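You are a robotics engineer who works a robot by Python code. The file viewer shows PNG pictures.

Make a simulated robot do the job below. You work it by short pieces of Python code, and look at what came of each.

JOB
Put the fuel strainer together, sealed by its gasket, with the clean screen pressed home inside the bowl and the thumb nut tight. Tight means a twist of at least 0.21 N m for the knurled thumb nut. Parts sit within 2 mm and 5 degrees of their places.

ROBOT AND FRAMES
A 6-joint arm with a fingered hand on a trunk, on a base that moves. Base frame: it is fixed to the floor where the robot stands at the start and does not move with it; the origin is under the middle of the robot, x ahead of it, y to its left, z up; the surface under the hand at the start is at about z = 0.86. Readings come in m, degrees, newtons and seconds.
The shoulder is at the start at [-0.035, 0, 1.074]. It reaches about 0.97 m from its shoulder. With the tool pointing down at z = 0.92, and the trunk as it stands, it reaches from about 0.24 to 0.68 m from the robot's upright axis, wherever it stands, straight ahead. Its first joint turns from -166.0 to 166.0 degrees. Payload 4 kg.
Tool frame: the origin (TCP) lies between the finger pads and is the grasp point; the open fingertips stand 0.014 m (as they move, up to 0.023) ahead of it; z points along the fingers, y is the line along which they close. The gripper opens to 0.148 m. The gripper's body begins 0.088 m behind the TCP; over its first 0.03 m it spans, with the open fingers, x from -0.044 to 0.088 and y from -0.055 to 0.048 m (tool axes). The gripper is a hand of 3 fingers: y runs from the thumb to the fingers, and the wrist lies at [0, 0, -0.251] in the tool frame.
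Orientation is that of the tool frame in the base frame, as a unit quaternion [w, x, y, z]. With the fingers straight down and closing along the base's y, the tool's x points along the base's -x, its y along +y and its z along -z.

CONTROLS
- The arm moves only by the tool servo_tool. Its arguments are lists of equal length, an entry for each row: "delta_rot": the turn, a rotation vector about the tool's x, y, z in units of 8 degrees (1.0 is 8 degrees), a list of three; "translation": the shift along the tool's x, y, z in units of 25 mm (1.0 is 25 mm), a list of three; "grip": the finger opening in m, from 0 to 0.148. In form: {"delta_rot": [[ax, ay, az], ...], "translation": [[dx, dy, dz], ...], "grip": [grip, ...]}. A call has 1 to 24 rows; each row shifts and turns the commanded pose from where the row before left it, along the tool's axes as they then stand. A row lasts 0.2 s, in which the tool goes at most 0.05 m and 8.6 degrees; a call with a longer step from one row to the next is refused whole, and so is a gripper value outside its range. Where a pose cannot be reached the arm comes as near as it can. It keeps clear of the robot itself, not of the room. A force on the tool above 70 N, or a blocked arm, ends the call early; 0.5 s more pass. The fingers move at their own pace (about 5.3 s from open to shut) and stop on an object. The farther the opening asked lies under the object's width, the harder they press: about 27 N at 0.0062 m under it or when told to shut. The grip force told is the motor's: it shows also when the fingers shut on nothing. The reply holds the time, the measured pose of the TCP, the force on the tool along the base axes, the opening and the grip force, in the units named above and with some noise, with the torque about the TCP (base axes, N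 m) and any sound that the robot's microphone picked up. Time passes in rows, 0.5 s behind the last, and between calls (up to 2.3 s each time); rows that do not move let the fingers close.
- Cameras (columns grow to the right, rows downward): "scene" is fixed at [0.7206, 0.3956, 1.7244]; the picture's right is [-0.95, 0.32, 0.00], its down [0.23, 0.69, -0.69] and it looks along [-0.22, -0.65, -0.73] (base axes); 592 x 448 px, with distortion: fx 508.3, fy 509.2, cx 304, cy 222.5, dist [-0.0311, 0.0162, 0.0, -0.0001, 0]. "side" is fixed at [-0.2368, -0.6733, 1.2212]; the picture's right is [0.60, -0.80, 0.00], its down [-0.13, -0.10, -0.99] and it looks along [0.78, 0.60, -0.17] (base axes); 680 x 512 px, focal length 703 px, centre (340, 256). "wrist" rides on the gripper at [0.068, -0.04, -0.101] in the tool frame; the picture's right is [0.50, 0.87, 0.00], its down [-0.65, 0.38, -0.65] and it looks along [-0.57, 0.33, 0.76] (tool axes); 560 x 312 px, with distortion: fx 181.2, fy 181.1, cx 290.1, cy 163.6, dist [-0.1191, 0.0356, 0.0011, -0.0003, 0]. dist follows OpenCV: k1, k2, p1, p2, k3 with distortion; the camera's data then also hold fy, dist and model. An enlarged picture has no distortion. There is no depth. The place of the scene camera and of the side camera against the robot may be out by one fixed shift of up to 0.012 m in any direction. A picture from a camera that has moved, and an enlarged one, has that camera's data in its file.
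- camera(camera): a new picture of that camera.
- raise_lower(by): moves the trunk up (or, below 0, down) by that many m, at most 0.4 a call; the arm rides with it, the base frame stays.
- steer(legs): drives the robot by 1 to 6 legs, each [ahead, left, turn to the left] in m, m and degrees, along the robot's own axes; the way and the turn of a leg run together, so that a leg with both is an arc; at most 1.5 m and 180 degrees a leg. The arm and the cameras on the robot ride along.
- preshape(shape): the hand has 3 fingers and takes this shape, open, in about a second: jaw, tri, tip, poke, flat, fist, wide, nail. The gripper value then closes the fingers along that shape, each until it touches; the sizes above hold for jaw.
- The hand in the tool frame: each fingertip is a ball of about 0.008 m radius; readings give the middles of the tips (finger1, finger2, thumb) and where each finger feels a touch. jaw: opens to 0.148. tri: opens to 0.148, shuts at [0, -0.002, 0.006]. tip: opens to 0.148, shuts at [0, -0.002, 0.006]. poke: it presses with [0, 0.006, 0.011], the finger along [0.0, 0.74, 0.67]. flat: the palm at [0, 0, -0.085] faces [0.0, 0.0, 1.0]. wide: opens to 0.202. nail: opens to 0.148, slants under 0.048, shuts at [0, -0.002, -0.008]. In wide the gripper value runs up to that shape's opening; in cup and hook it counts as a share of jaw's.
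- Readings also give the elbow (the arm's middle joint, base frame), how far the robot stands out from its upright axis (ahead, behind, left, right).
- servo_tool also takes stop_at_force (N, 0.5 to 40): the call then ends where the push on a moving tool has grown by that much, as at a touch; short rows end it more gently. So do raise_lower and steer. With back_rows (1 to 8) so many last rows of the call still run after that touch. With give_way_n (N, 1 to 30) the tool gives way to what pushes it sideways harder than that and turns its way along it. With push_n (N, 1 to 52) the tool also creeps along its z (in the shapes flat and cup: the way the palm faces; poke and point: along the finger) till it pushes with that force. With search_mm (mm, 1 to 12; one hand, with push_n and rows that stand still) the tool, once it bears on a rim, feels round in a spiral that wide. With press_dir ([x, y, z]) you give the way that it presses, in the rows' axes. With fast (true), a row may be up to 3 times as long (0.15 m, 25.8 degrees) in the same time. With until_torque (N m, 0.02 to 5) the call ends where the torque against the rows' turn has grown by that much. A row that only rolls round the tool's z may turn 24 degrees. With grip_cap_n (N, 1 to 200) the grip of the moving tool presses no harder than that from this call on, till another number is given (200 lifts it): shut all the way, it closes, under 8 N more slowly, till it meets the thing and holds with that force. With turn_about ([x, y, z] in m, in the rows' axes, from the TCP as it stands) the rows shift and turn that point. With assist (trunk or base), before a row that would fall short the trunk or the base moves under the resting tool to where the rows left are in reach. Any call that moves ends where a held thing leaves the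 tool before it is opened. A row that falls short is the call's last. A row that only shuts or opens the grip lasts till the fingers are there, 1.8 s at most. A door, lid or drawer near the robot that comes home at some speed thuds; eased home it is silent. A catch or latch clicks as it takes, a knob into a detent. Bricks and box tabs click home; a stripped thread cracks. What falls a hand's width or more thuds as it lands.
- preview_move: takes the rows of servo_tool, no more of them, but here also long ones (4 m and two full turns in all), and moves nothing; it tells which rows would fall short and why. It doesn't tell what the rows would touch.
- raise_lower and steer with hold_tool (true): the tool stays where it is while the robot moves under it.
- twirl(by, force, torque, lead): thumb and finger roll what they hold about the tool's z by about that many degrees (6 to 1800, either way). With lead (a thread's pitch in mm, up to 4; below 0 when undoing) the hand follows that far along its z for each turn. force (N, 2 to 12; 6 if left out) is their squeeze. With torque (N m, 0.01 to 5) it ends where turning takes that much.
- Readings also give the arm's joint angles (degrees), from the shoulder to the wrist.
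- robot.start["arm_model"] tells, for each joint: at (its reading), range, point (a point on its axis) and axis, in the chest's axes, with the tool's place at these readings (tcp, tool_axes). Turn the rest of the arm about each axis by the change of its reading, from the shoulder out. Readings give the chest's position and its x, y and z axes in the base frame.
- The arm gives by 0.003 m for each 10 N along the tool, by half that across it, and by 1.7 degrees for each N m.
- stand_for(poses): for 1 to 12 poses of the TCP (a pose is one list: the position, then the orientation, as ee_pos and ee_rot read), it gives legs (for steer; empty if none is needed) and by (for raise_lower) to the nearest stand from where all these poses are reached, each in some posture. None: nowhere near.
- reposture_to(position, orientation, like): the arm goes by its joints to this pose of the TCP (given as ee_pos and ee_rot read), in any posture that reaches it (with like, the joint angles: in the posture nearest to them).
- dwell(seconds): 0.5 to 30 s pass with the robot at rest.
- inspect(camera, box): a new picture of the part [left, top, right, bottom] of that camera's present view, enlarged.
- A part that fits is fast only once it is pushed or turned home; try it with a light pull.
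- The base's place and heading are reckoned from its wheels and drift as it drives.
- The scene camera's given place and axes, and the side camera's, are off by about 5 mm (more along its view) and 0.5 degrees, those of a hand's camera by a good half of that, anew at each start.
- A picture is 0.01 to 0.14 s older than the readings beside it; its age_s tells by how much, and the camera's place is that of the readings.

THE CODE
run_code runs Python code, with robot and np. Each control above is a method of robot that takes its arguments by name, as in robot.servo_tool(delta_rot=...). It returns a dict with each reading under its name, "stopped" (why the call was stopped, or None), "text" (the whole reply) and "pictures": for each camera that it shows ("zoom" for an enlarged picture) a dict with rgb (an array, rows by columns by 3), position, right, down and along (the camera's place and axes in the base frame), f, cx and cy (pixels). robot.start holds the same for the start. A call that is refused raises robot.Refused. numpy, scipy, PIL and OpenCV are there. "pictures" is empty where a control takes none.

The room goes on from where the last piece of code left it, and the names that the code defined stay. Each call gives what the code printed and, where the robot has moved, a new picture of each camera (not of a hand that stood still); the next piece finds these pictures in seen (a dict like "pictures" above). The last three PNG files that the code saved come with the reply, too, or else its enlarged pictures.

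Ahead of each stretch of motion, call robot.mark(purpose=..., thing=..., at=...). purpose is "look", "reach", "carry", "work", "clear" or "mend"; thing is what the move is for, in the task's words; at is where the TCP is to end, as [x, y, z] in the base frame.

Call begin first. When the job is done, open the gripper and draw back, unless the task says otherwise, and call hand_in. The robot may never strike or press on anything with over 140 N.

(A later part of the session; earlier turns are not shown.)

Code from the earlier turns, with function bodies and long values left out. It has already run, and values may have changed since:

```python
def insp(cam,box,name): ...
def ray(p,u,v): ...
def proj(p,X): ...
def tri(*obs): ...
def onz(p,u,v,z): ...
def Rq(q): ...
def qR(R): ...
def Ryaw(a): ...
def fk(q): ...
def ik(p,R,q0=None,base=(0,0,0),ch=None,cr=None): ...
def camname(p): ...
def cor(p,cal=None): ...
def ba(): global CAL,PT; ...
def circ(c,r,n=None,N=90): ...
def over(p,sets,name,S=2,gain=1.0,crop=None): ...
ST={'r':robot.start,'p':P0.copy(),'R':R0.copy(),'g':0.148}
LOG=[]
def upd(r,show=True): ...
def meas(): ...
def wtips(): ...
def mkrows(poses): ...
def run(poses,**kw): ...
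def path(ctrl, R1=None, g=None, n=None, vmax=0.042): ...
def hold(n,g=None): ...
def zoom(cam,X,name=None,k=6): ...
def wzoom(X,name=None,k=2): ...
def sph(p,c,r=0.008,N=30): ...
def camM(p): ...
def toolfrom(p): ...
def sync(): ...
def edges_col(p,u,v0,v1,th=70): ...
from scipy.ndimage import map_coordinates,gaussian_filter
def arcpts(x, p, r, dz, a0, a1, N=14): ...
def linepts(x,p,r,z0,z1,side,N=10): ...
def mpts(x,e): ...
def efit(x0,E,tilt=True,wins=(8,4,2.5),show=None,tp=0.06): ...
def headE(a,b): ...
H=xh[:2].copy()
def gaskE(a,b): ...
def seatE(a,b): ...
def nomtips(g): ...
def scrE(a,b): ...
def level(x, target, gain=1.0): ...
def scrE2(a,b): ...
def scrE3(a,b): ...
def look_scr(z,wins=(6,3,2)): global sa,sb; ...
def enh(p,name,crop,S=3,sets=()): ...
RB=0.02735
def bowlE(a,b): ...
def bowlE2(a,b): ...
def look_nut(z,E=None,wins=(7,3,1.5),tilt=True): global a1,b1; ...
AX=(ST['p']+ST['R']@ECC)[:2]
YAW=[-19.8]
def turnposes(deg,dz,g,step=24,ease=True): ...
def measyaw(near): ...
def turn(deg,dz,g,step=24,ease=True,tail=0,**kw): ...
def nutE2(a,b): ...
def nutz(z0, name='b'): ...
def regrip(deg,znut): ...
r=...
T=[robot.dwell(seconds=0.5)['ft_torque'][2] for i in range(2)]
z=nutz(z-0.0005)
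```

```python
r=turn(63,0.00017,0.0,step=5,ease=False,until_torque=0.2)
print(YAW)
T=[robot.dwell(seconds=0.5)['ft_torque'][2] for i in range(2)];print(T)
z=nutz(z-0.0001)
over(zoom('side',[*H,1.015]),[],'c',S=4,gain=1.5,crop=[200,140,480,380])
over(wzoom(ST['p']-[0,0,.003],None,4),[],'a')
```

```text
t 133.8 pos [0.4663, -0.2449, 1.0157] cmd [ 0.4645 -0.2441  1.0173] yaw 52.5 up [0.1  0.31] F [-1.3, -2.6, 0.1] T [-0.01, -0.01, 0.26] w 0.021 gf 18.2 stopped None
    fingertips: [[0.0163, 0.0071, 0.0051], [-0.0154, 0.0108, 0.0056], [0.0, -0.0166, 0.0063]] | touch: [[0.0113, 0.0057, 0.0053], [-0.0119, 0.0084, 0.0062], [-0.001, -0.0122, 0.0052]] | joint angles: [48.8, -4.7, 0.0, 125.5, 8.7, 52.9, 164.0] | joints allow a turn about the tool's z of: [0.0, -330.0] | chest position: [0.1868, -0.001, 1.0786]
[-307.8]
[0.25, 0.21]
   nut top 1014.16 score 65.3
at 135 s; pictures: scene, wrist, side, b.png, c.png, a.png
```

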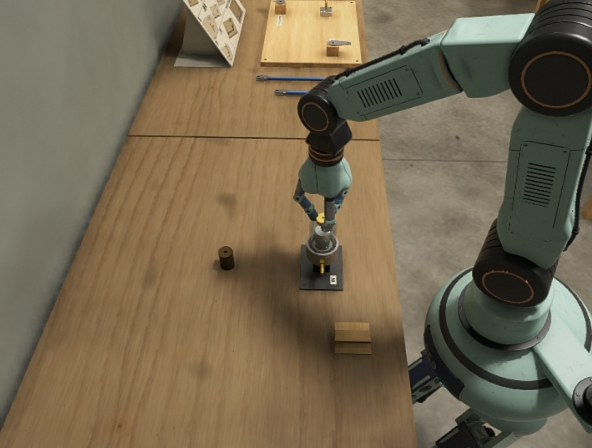

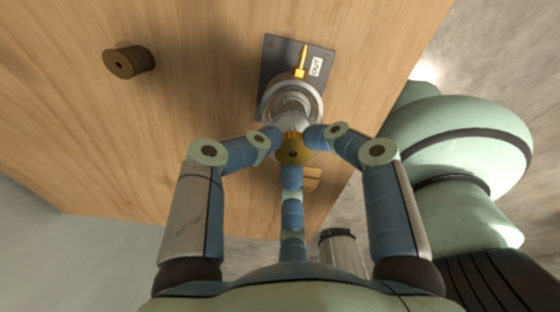

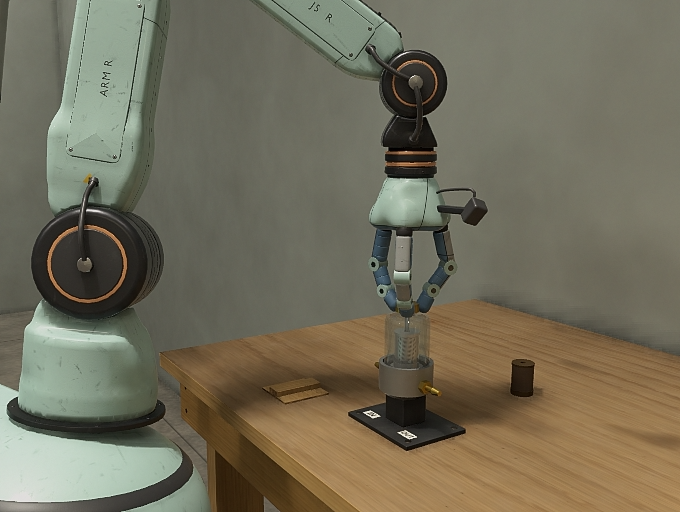

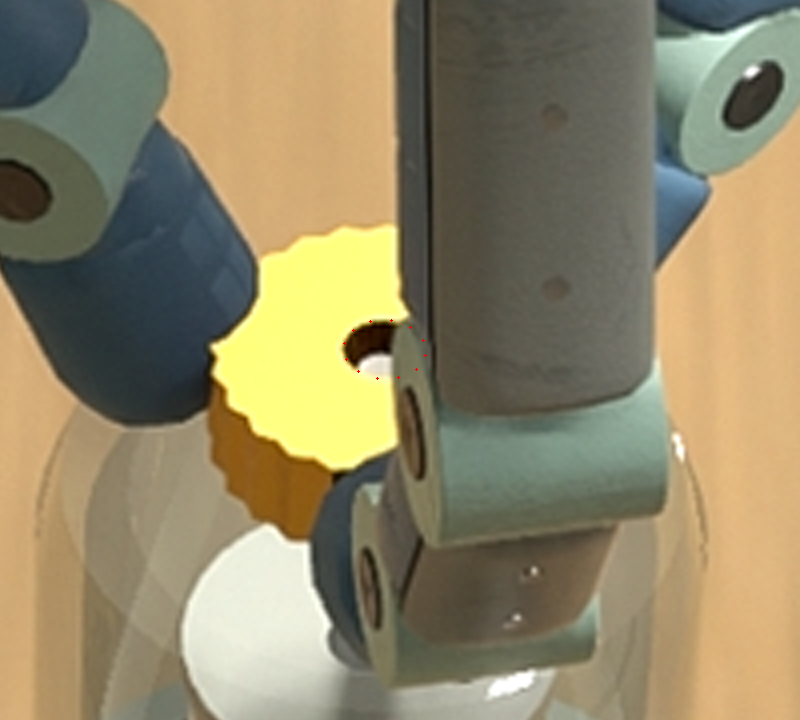

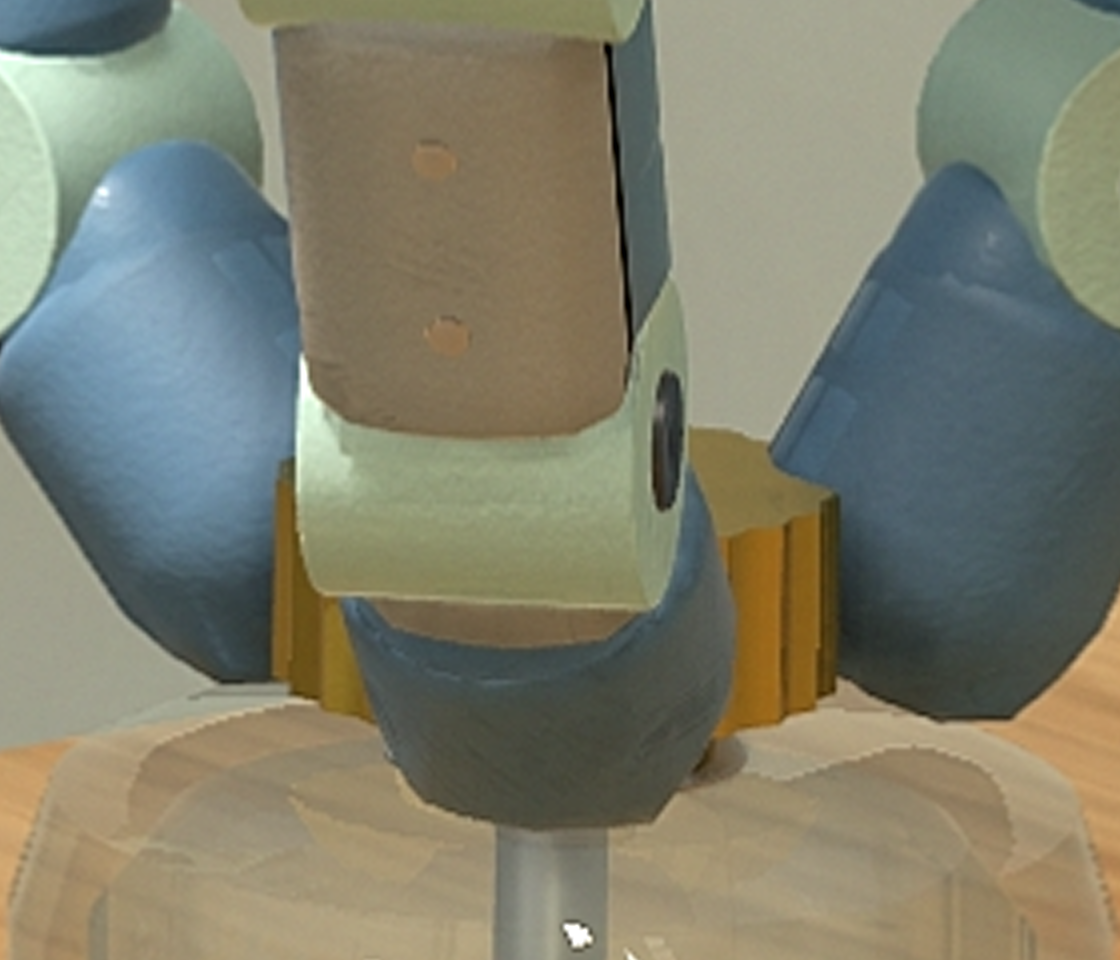

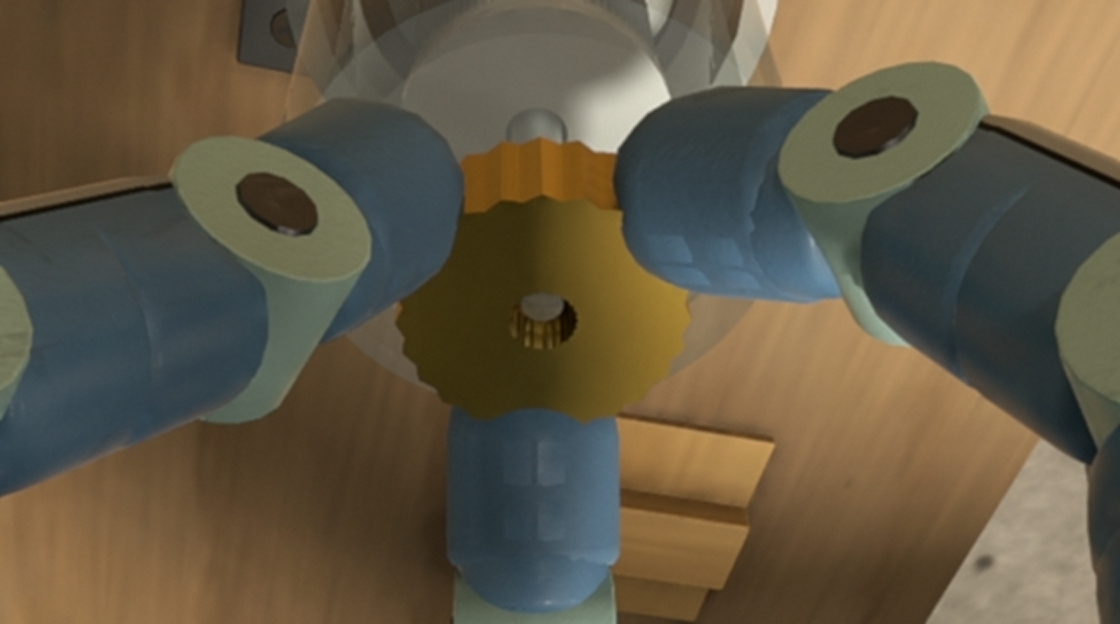

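```python
robot.mark(purpose='work',thing='thumb nut',at=[float(AX[0]),float(AX[1]),1.0175])
r=regrip(80,z+0.0003)
r=run(hold(3,0.0),grip_cap_n=24)
w_before=wzoom(ST['p']-[0,0,.003],None,4);s_before=zoom('side',[*H,1.015])
r=turn(45,0.00008,0.0,step=3,ease=False,until_torque=0.29)
print(YAW)
T=[robot.dwell(seconds=0.5)['ft_torque'][2] for i in range(2)];print(T)
z=nutz(z)
over(zoom('side',[*H,1.015]),[],'c',S=4,gain=1.5,crop=[200,140,480,380])
over(s_before,[],'a',S=4,gain=1.5,crop=[200,140,480,380])
```

```text
t 138.5 pos [0.467, -0.2434, 1.016] cmd [ 0.4648 -0.242   1.0177] yaw 132.2 up [-0.22  0.35] F [0.1, -0.6, -0.4] T [0.01, 0.01, 0.0] w 0.0213 gf 14.0 stopped None
    fingertips: [[0.0172, 0.0095, 0.0059], [-0.017, 0.0096, 0.0063], [0.0, -0.0158, 0.0069]] | touch: [[0.0123, 0.0075, 0.0063], [-0.0126, 0.0064, 0.0061], [-0.0001, -0.0114, 0.0061]] | joint angles: [48.5, -5.0, 0.0, 125.8, 9.0, 52.8, 84.3] | joints allow a turn about the tool's z of: [80.0, -250.0] | chest position: [0.1868, -0.0007, 1.0786]
t 139.5 pos [0.4672, -0.2434, 1.0157] cmd [ 0.4648 -0.242   1.0177] yaw 132.2 up [-0.22  0.35] F [1.4, -0.5, -0.5] T [0.0, 0.03, 0.05] w 0.0216 gf 24.3 stopped None
    mean force: [0.7, -0.71, -0.14] | fingertips: [[0.0168, 0.0086, 0.0051], [-0.017, 0.0096, 0.0063], [0.0002, -0.0159, 0.0051]] | touch: [[0.0117, 0.0088, 0.0043], [-0.0127, 0.0069, 0.006], [0.0001, -0.0107, 0.0052]] | joint angles: [48.5, -5.0, 0.0, 125.8, 9.0, 52.7, 84.2] | joints allow a turn about the tool's z of: [80.0, -250.0] | chest position: [0.1871, -0.0008, 1.0787]
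t 145.4 pos [0.4685, -0.2418, 1.0172] cmd [ 0.465  -0.2432  1.0176] yaw 87.9 up [ 0.08 -0.08] F [5.3, 7.4, -0.1] T [0.03, -0.01, 0.34] w 0.0215 gf 24.1 stopped None
    fingertips: [[0.0191, 0.0092, 0.0057], [-0.0147, 0.0075, 0.0046], [-0.0004, -0.0156, 0.0047]] | touch: [[0.0137, 0.0074, 0.0057], [-0.0105, 0.0059, 0.0047], [0.0017, -0.0114, 0.0048]] | joint angles: [48.5, -4.7, 0.0, 125.3, 9.1, 53.3, 128.8] | joints allow a turn about the tool's z of: [40.0, -300.0] | chest position: [0.1873, -0.002, 1.0782]
[-272.8]
[0.36, 0.33]
   nut top 1014.12 score 20.0
at 146 s; pictures: scene, wrist, side, b.png, c.png, a.png
```

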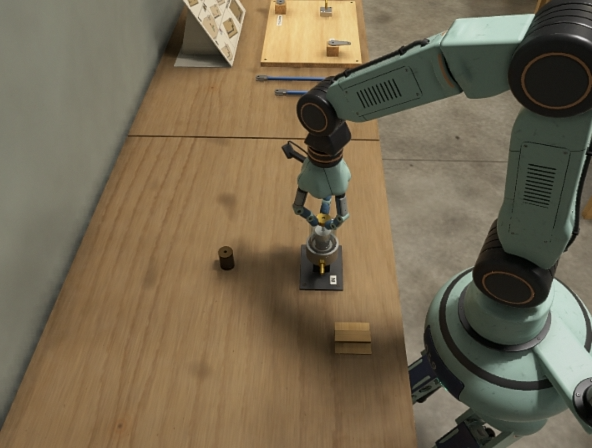

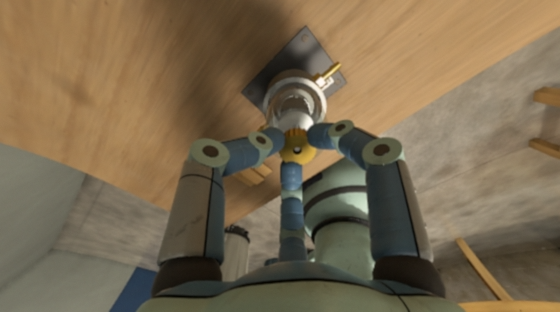

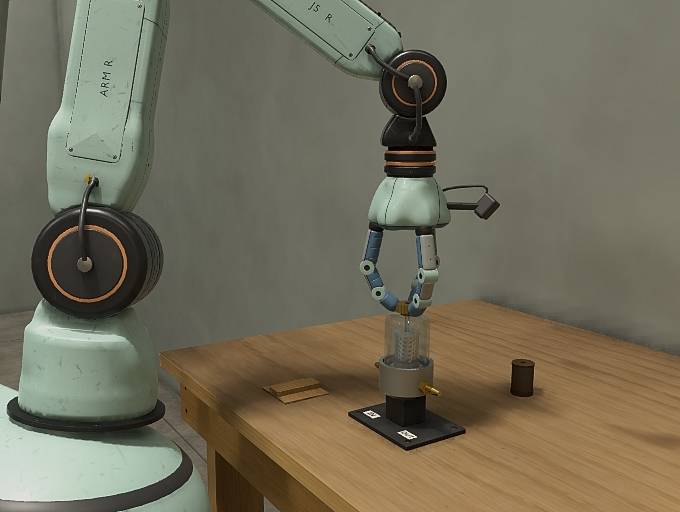

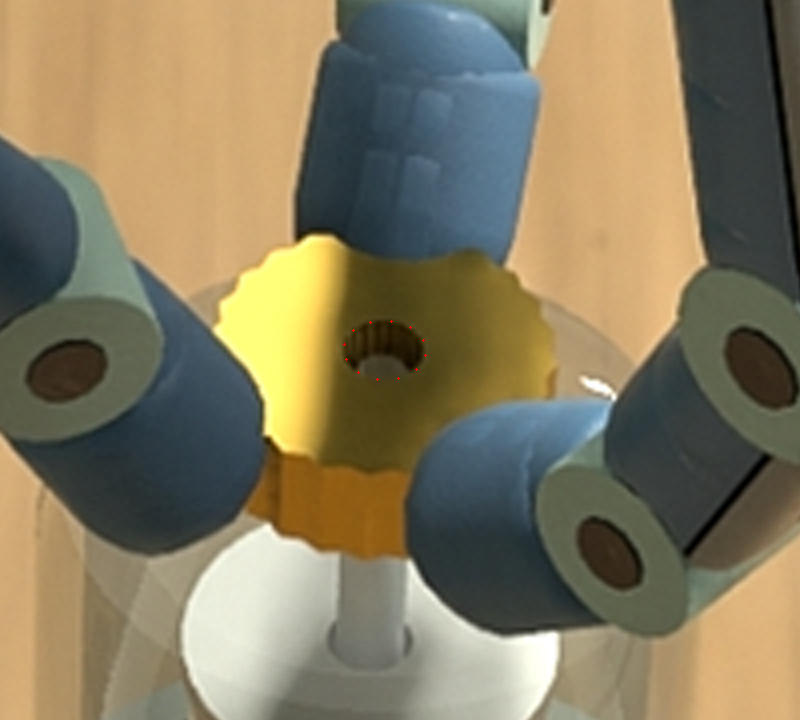

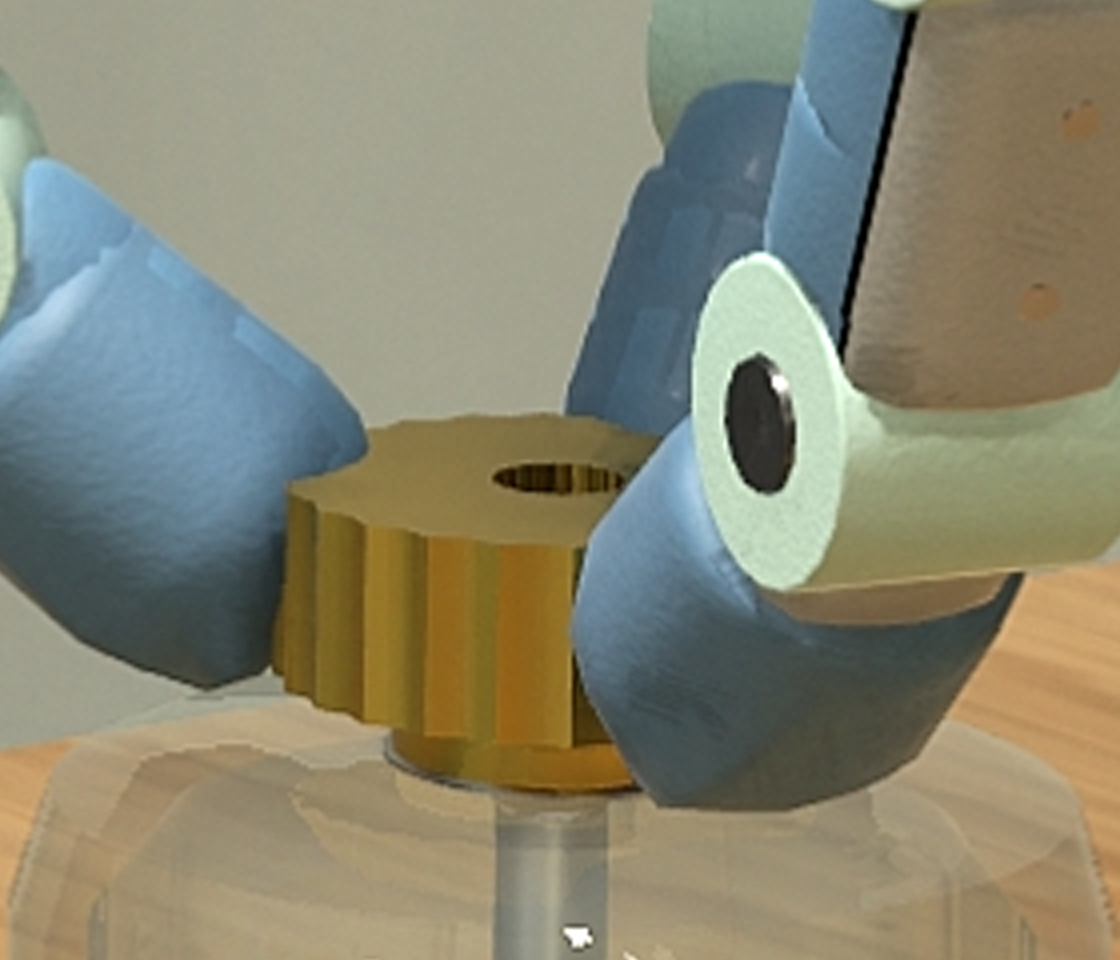

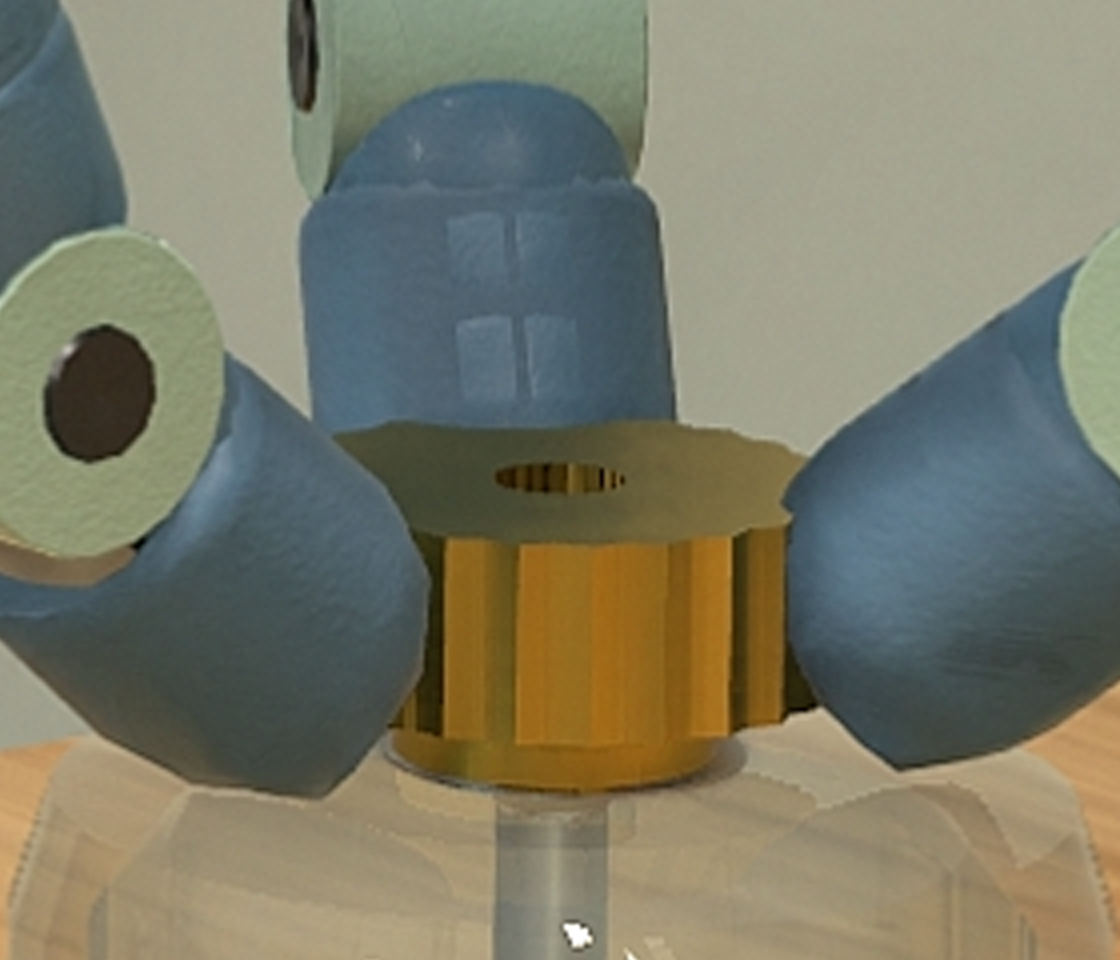

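```python
robot.mark(purpose='clear',thing='thumb nut',at=[0.465,-0.243,1.14])
run(hold(1,0.045),grip_cap_n=200)
run(path([ST['p']+[0,0,0.122]],g=0.09,n=8))
fa=zoom('side',[*H,0.972]);fb=zoom('scene',[*H,0.972])
print('nut');xf=efit([*H,1.0141],[('a',fa,.0033,0,-170,170),('a',fa,.0138,0,-170,170,40),('a',fa,.0138,-.010,-70,70),('a',fb,.0138,0,-170,170,48)],wins=(3,1.5));print((xf[:2]-H)*1000)
print('bowl');xf=efit([H[0],H[1]-0.0006,1.0006],[('l',fa,RB,-.012,-.052,-1,20),('l',fa,RB,-.012,-.052,1,20),('a',fa,.009,0,40,85),('l',fb,RB,-.011,-.03,-1),('l',fb,RB,-.011,-.03,1)],tilt=False,wins=(2,1.5));print((xf[:2]-H)*1000)
print('screen');xf=efit([*H,0.9796],[('a',fa,.0155,0,-150,150,24),('a',fb,.0155,0,-120,120,24)],tilt=False,wins=(3,1.5));print((xf[:2]-H)*1000)
D=PT['dirty'];da=zoom('side',D);db=zoom('scene',D)
print('old screen');xf=efit(D,[('a',da,.0155,0,-170,170,24),('a',db,.0155,0,-170,170,24)],tilt=False,wins=(3,1.5));print((xf[:3]-D)*1000)
over(fa,[],'a',gain=1.4);over(fb,[circ([0.4628,-0.2447,0.9386],.0204,N=30)],'b',gain=1.3,S=3,crop=[150,80,450,400])
print([l for r in LOG for l in r['text'].split('\n') if l.startswith('heard')])
```

```text
t 148.3 pos [0.469, -0.2418, 1.017] cmd [ 0.465  -0.2432  1.0176] yaw 88.4 up [0. 0.] F [-0.8, 0.3, 0.5] T [-0.03, 0.01, 0.0] w 0.0455 gf 0.1 stopped None
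    mean force: [0.2, 0.24, 0.26] | fingertips: [[0.0268, 0.0157, 0.0065], [-0.0262, 0.0147, 0.0063], [0.0008, -0.0315, 0.0054]] | joint angles: [48.2, -4.7, 0.0, 125.3, 9.1, 53.2, 128.5] | joints allow a turn about the tool's z of: [40.0, -300.0] | chest position: [0.1862, -0.0016, 1.0788]
t 150.2 pos [0.4676, -0.242, 1.1386] cmd [ 0.465  -0.2432  1.1396] yaw 87.2 up [-0.08 -0.08] F [0.0, -0.2, -0.4] T [0.03, 0.03, 0.01] w 0.0898 gf 0.1 stopped None
    fingertips: [[0.0439, 0.0275, 0.005], [-0.0463, 0.026, 0.0059], [0.0001, -0.0524, 0.0053]] | joint angles: [51.5, -11.5, 0.0, 111.2, 7.9, 74.3, 129.5] | joints allow a turn about the tool's z of: [40.0, -300.0] | chest position: [0.1862, -0.0016, 1.0788]
nut
fit [ 462.74 -243.68 1014.35] tilt [0.  0.1] res [-0.2, -0.1, -0.2, -0.2]
[-0.00028596  0.11286028]
bowl
fit [ 463.12 -244.09 1000.36] tilt [ 0. -0.] res [0.2, -0.2, -0.0, -0.3, 0.1]
[ 0.37591078 -0.29722864]
screen
fit [ 462.75 -243.82  979.67] tilt [-0. -0.] res [0.0, -0.2]
[ 0.00793585 -0.03202181]
old screen
fit [ 651.2  -314.91  905.07] tilt [-0.  0.] res [-0.1, -0.0]
[-0.02308116 -0.29163856 -0.1008439 ]
['heard: snap']
at 150 s; pictures: scene, wrist, side, a.png, b.png
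```

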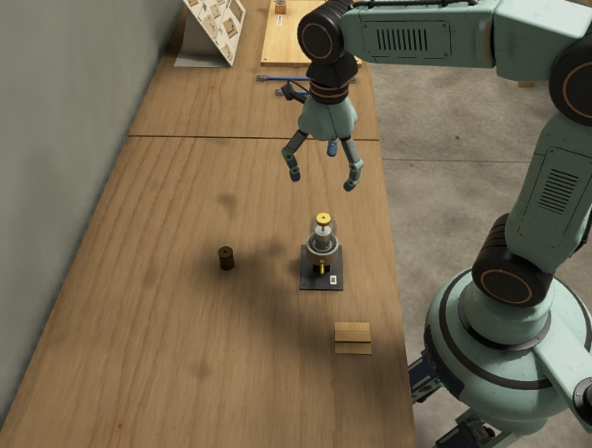

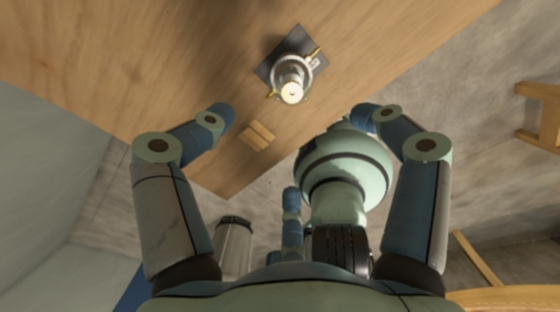

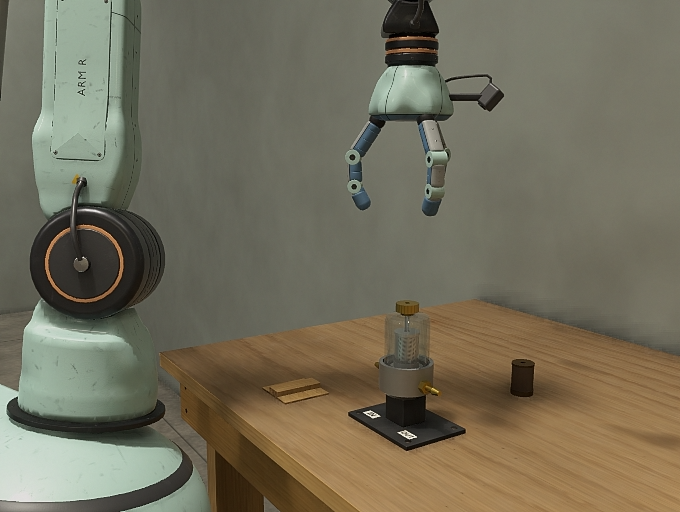

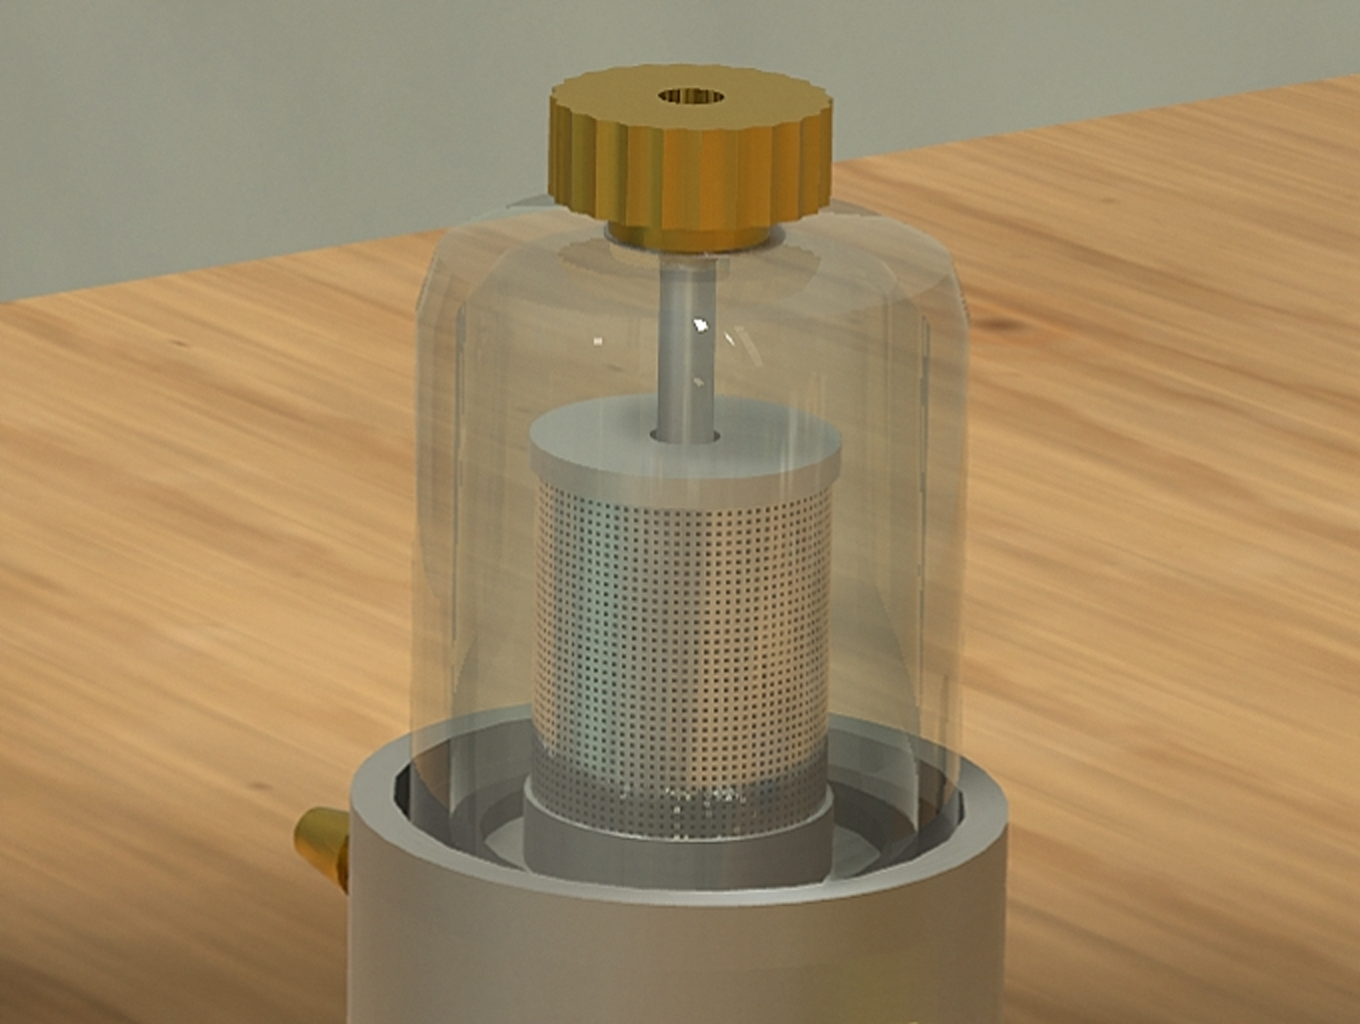

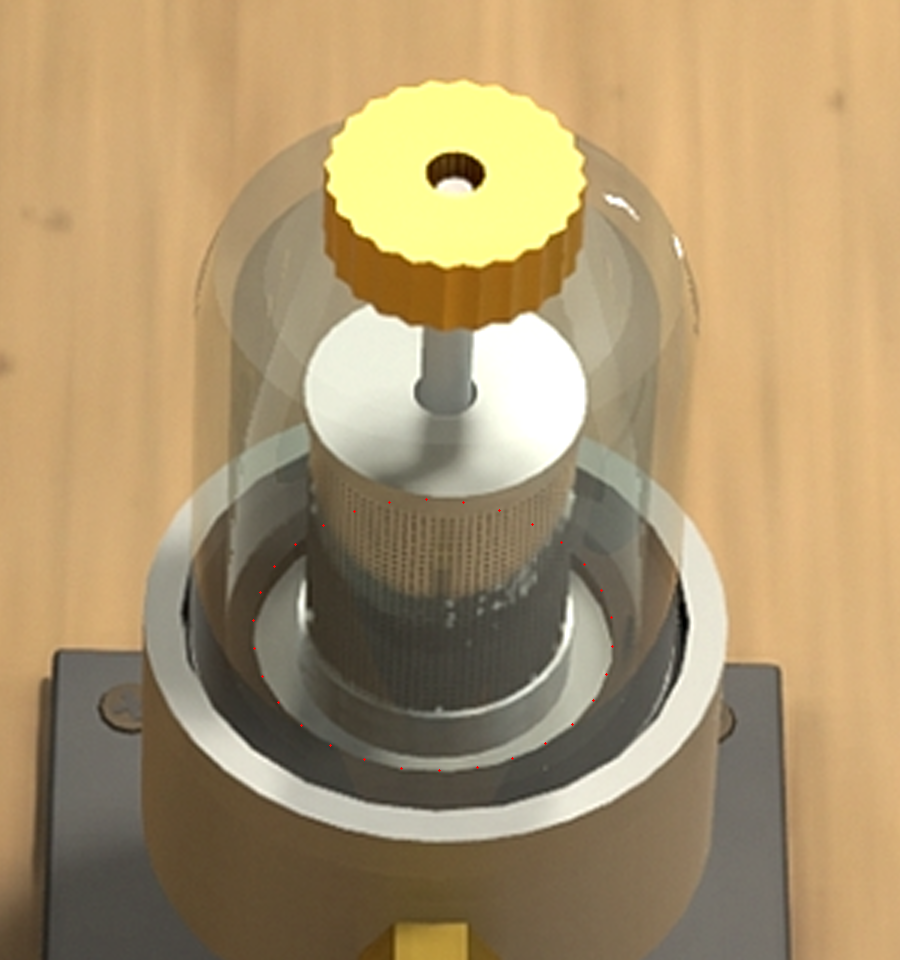

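Request:
hand_in()

```text
Handed in.
```

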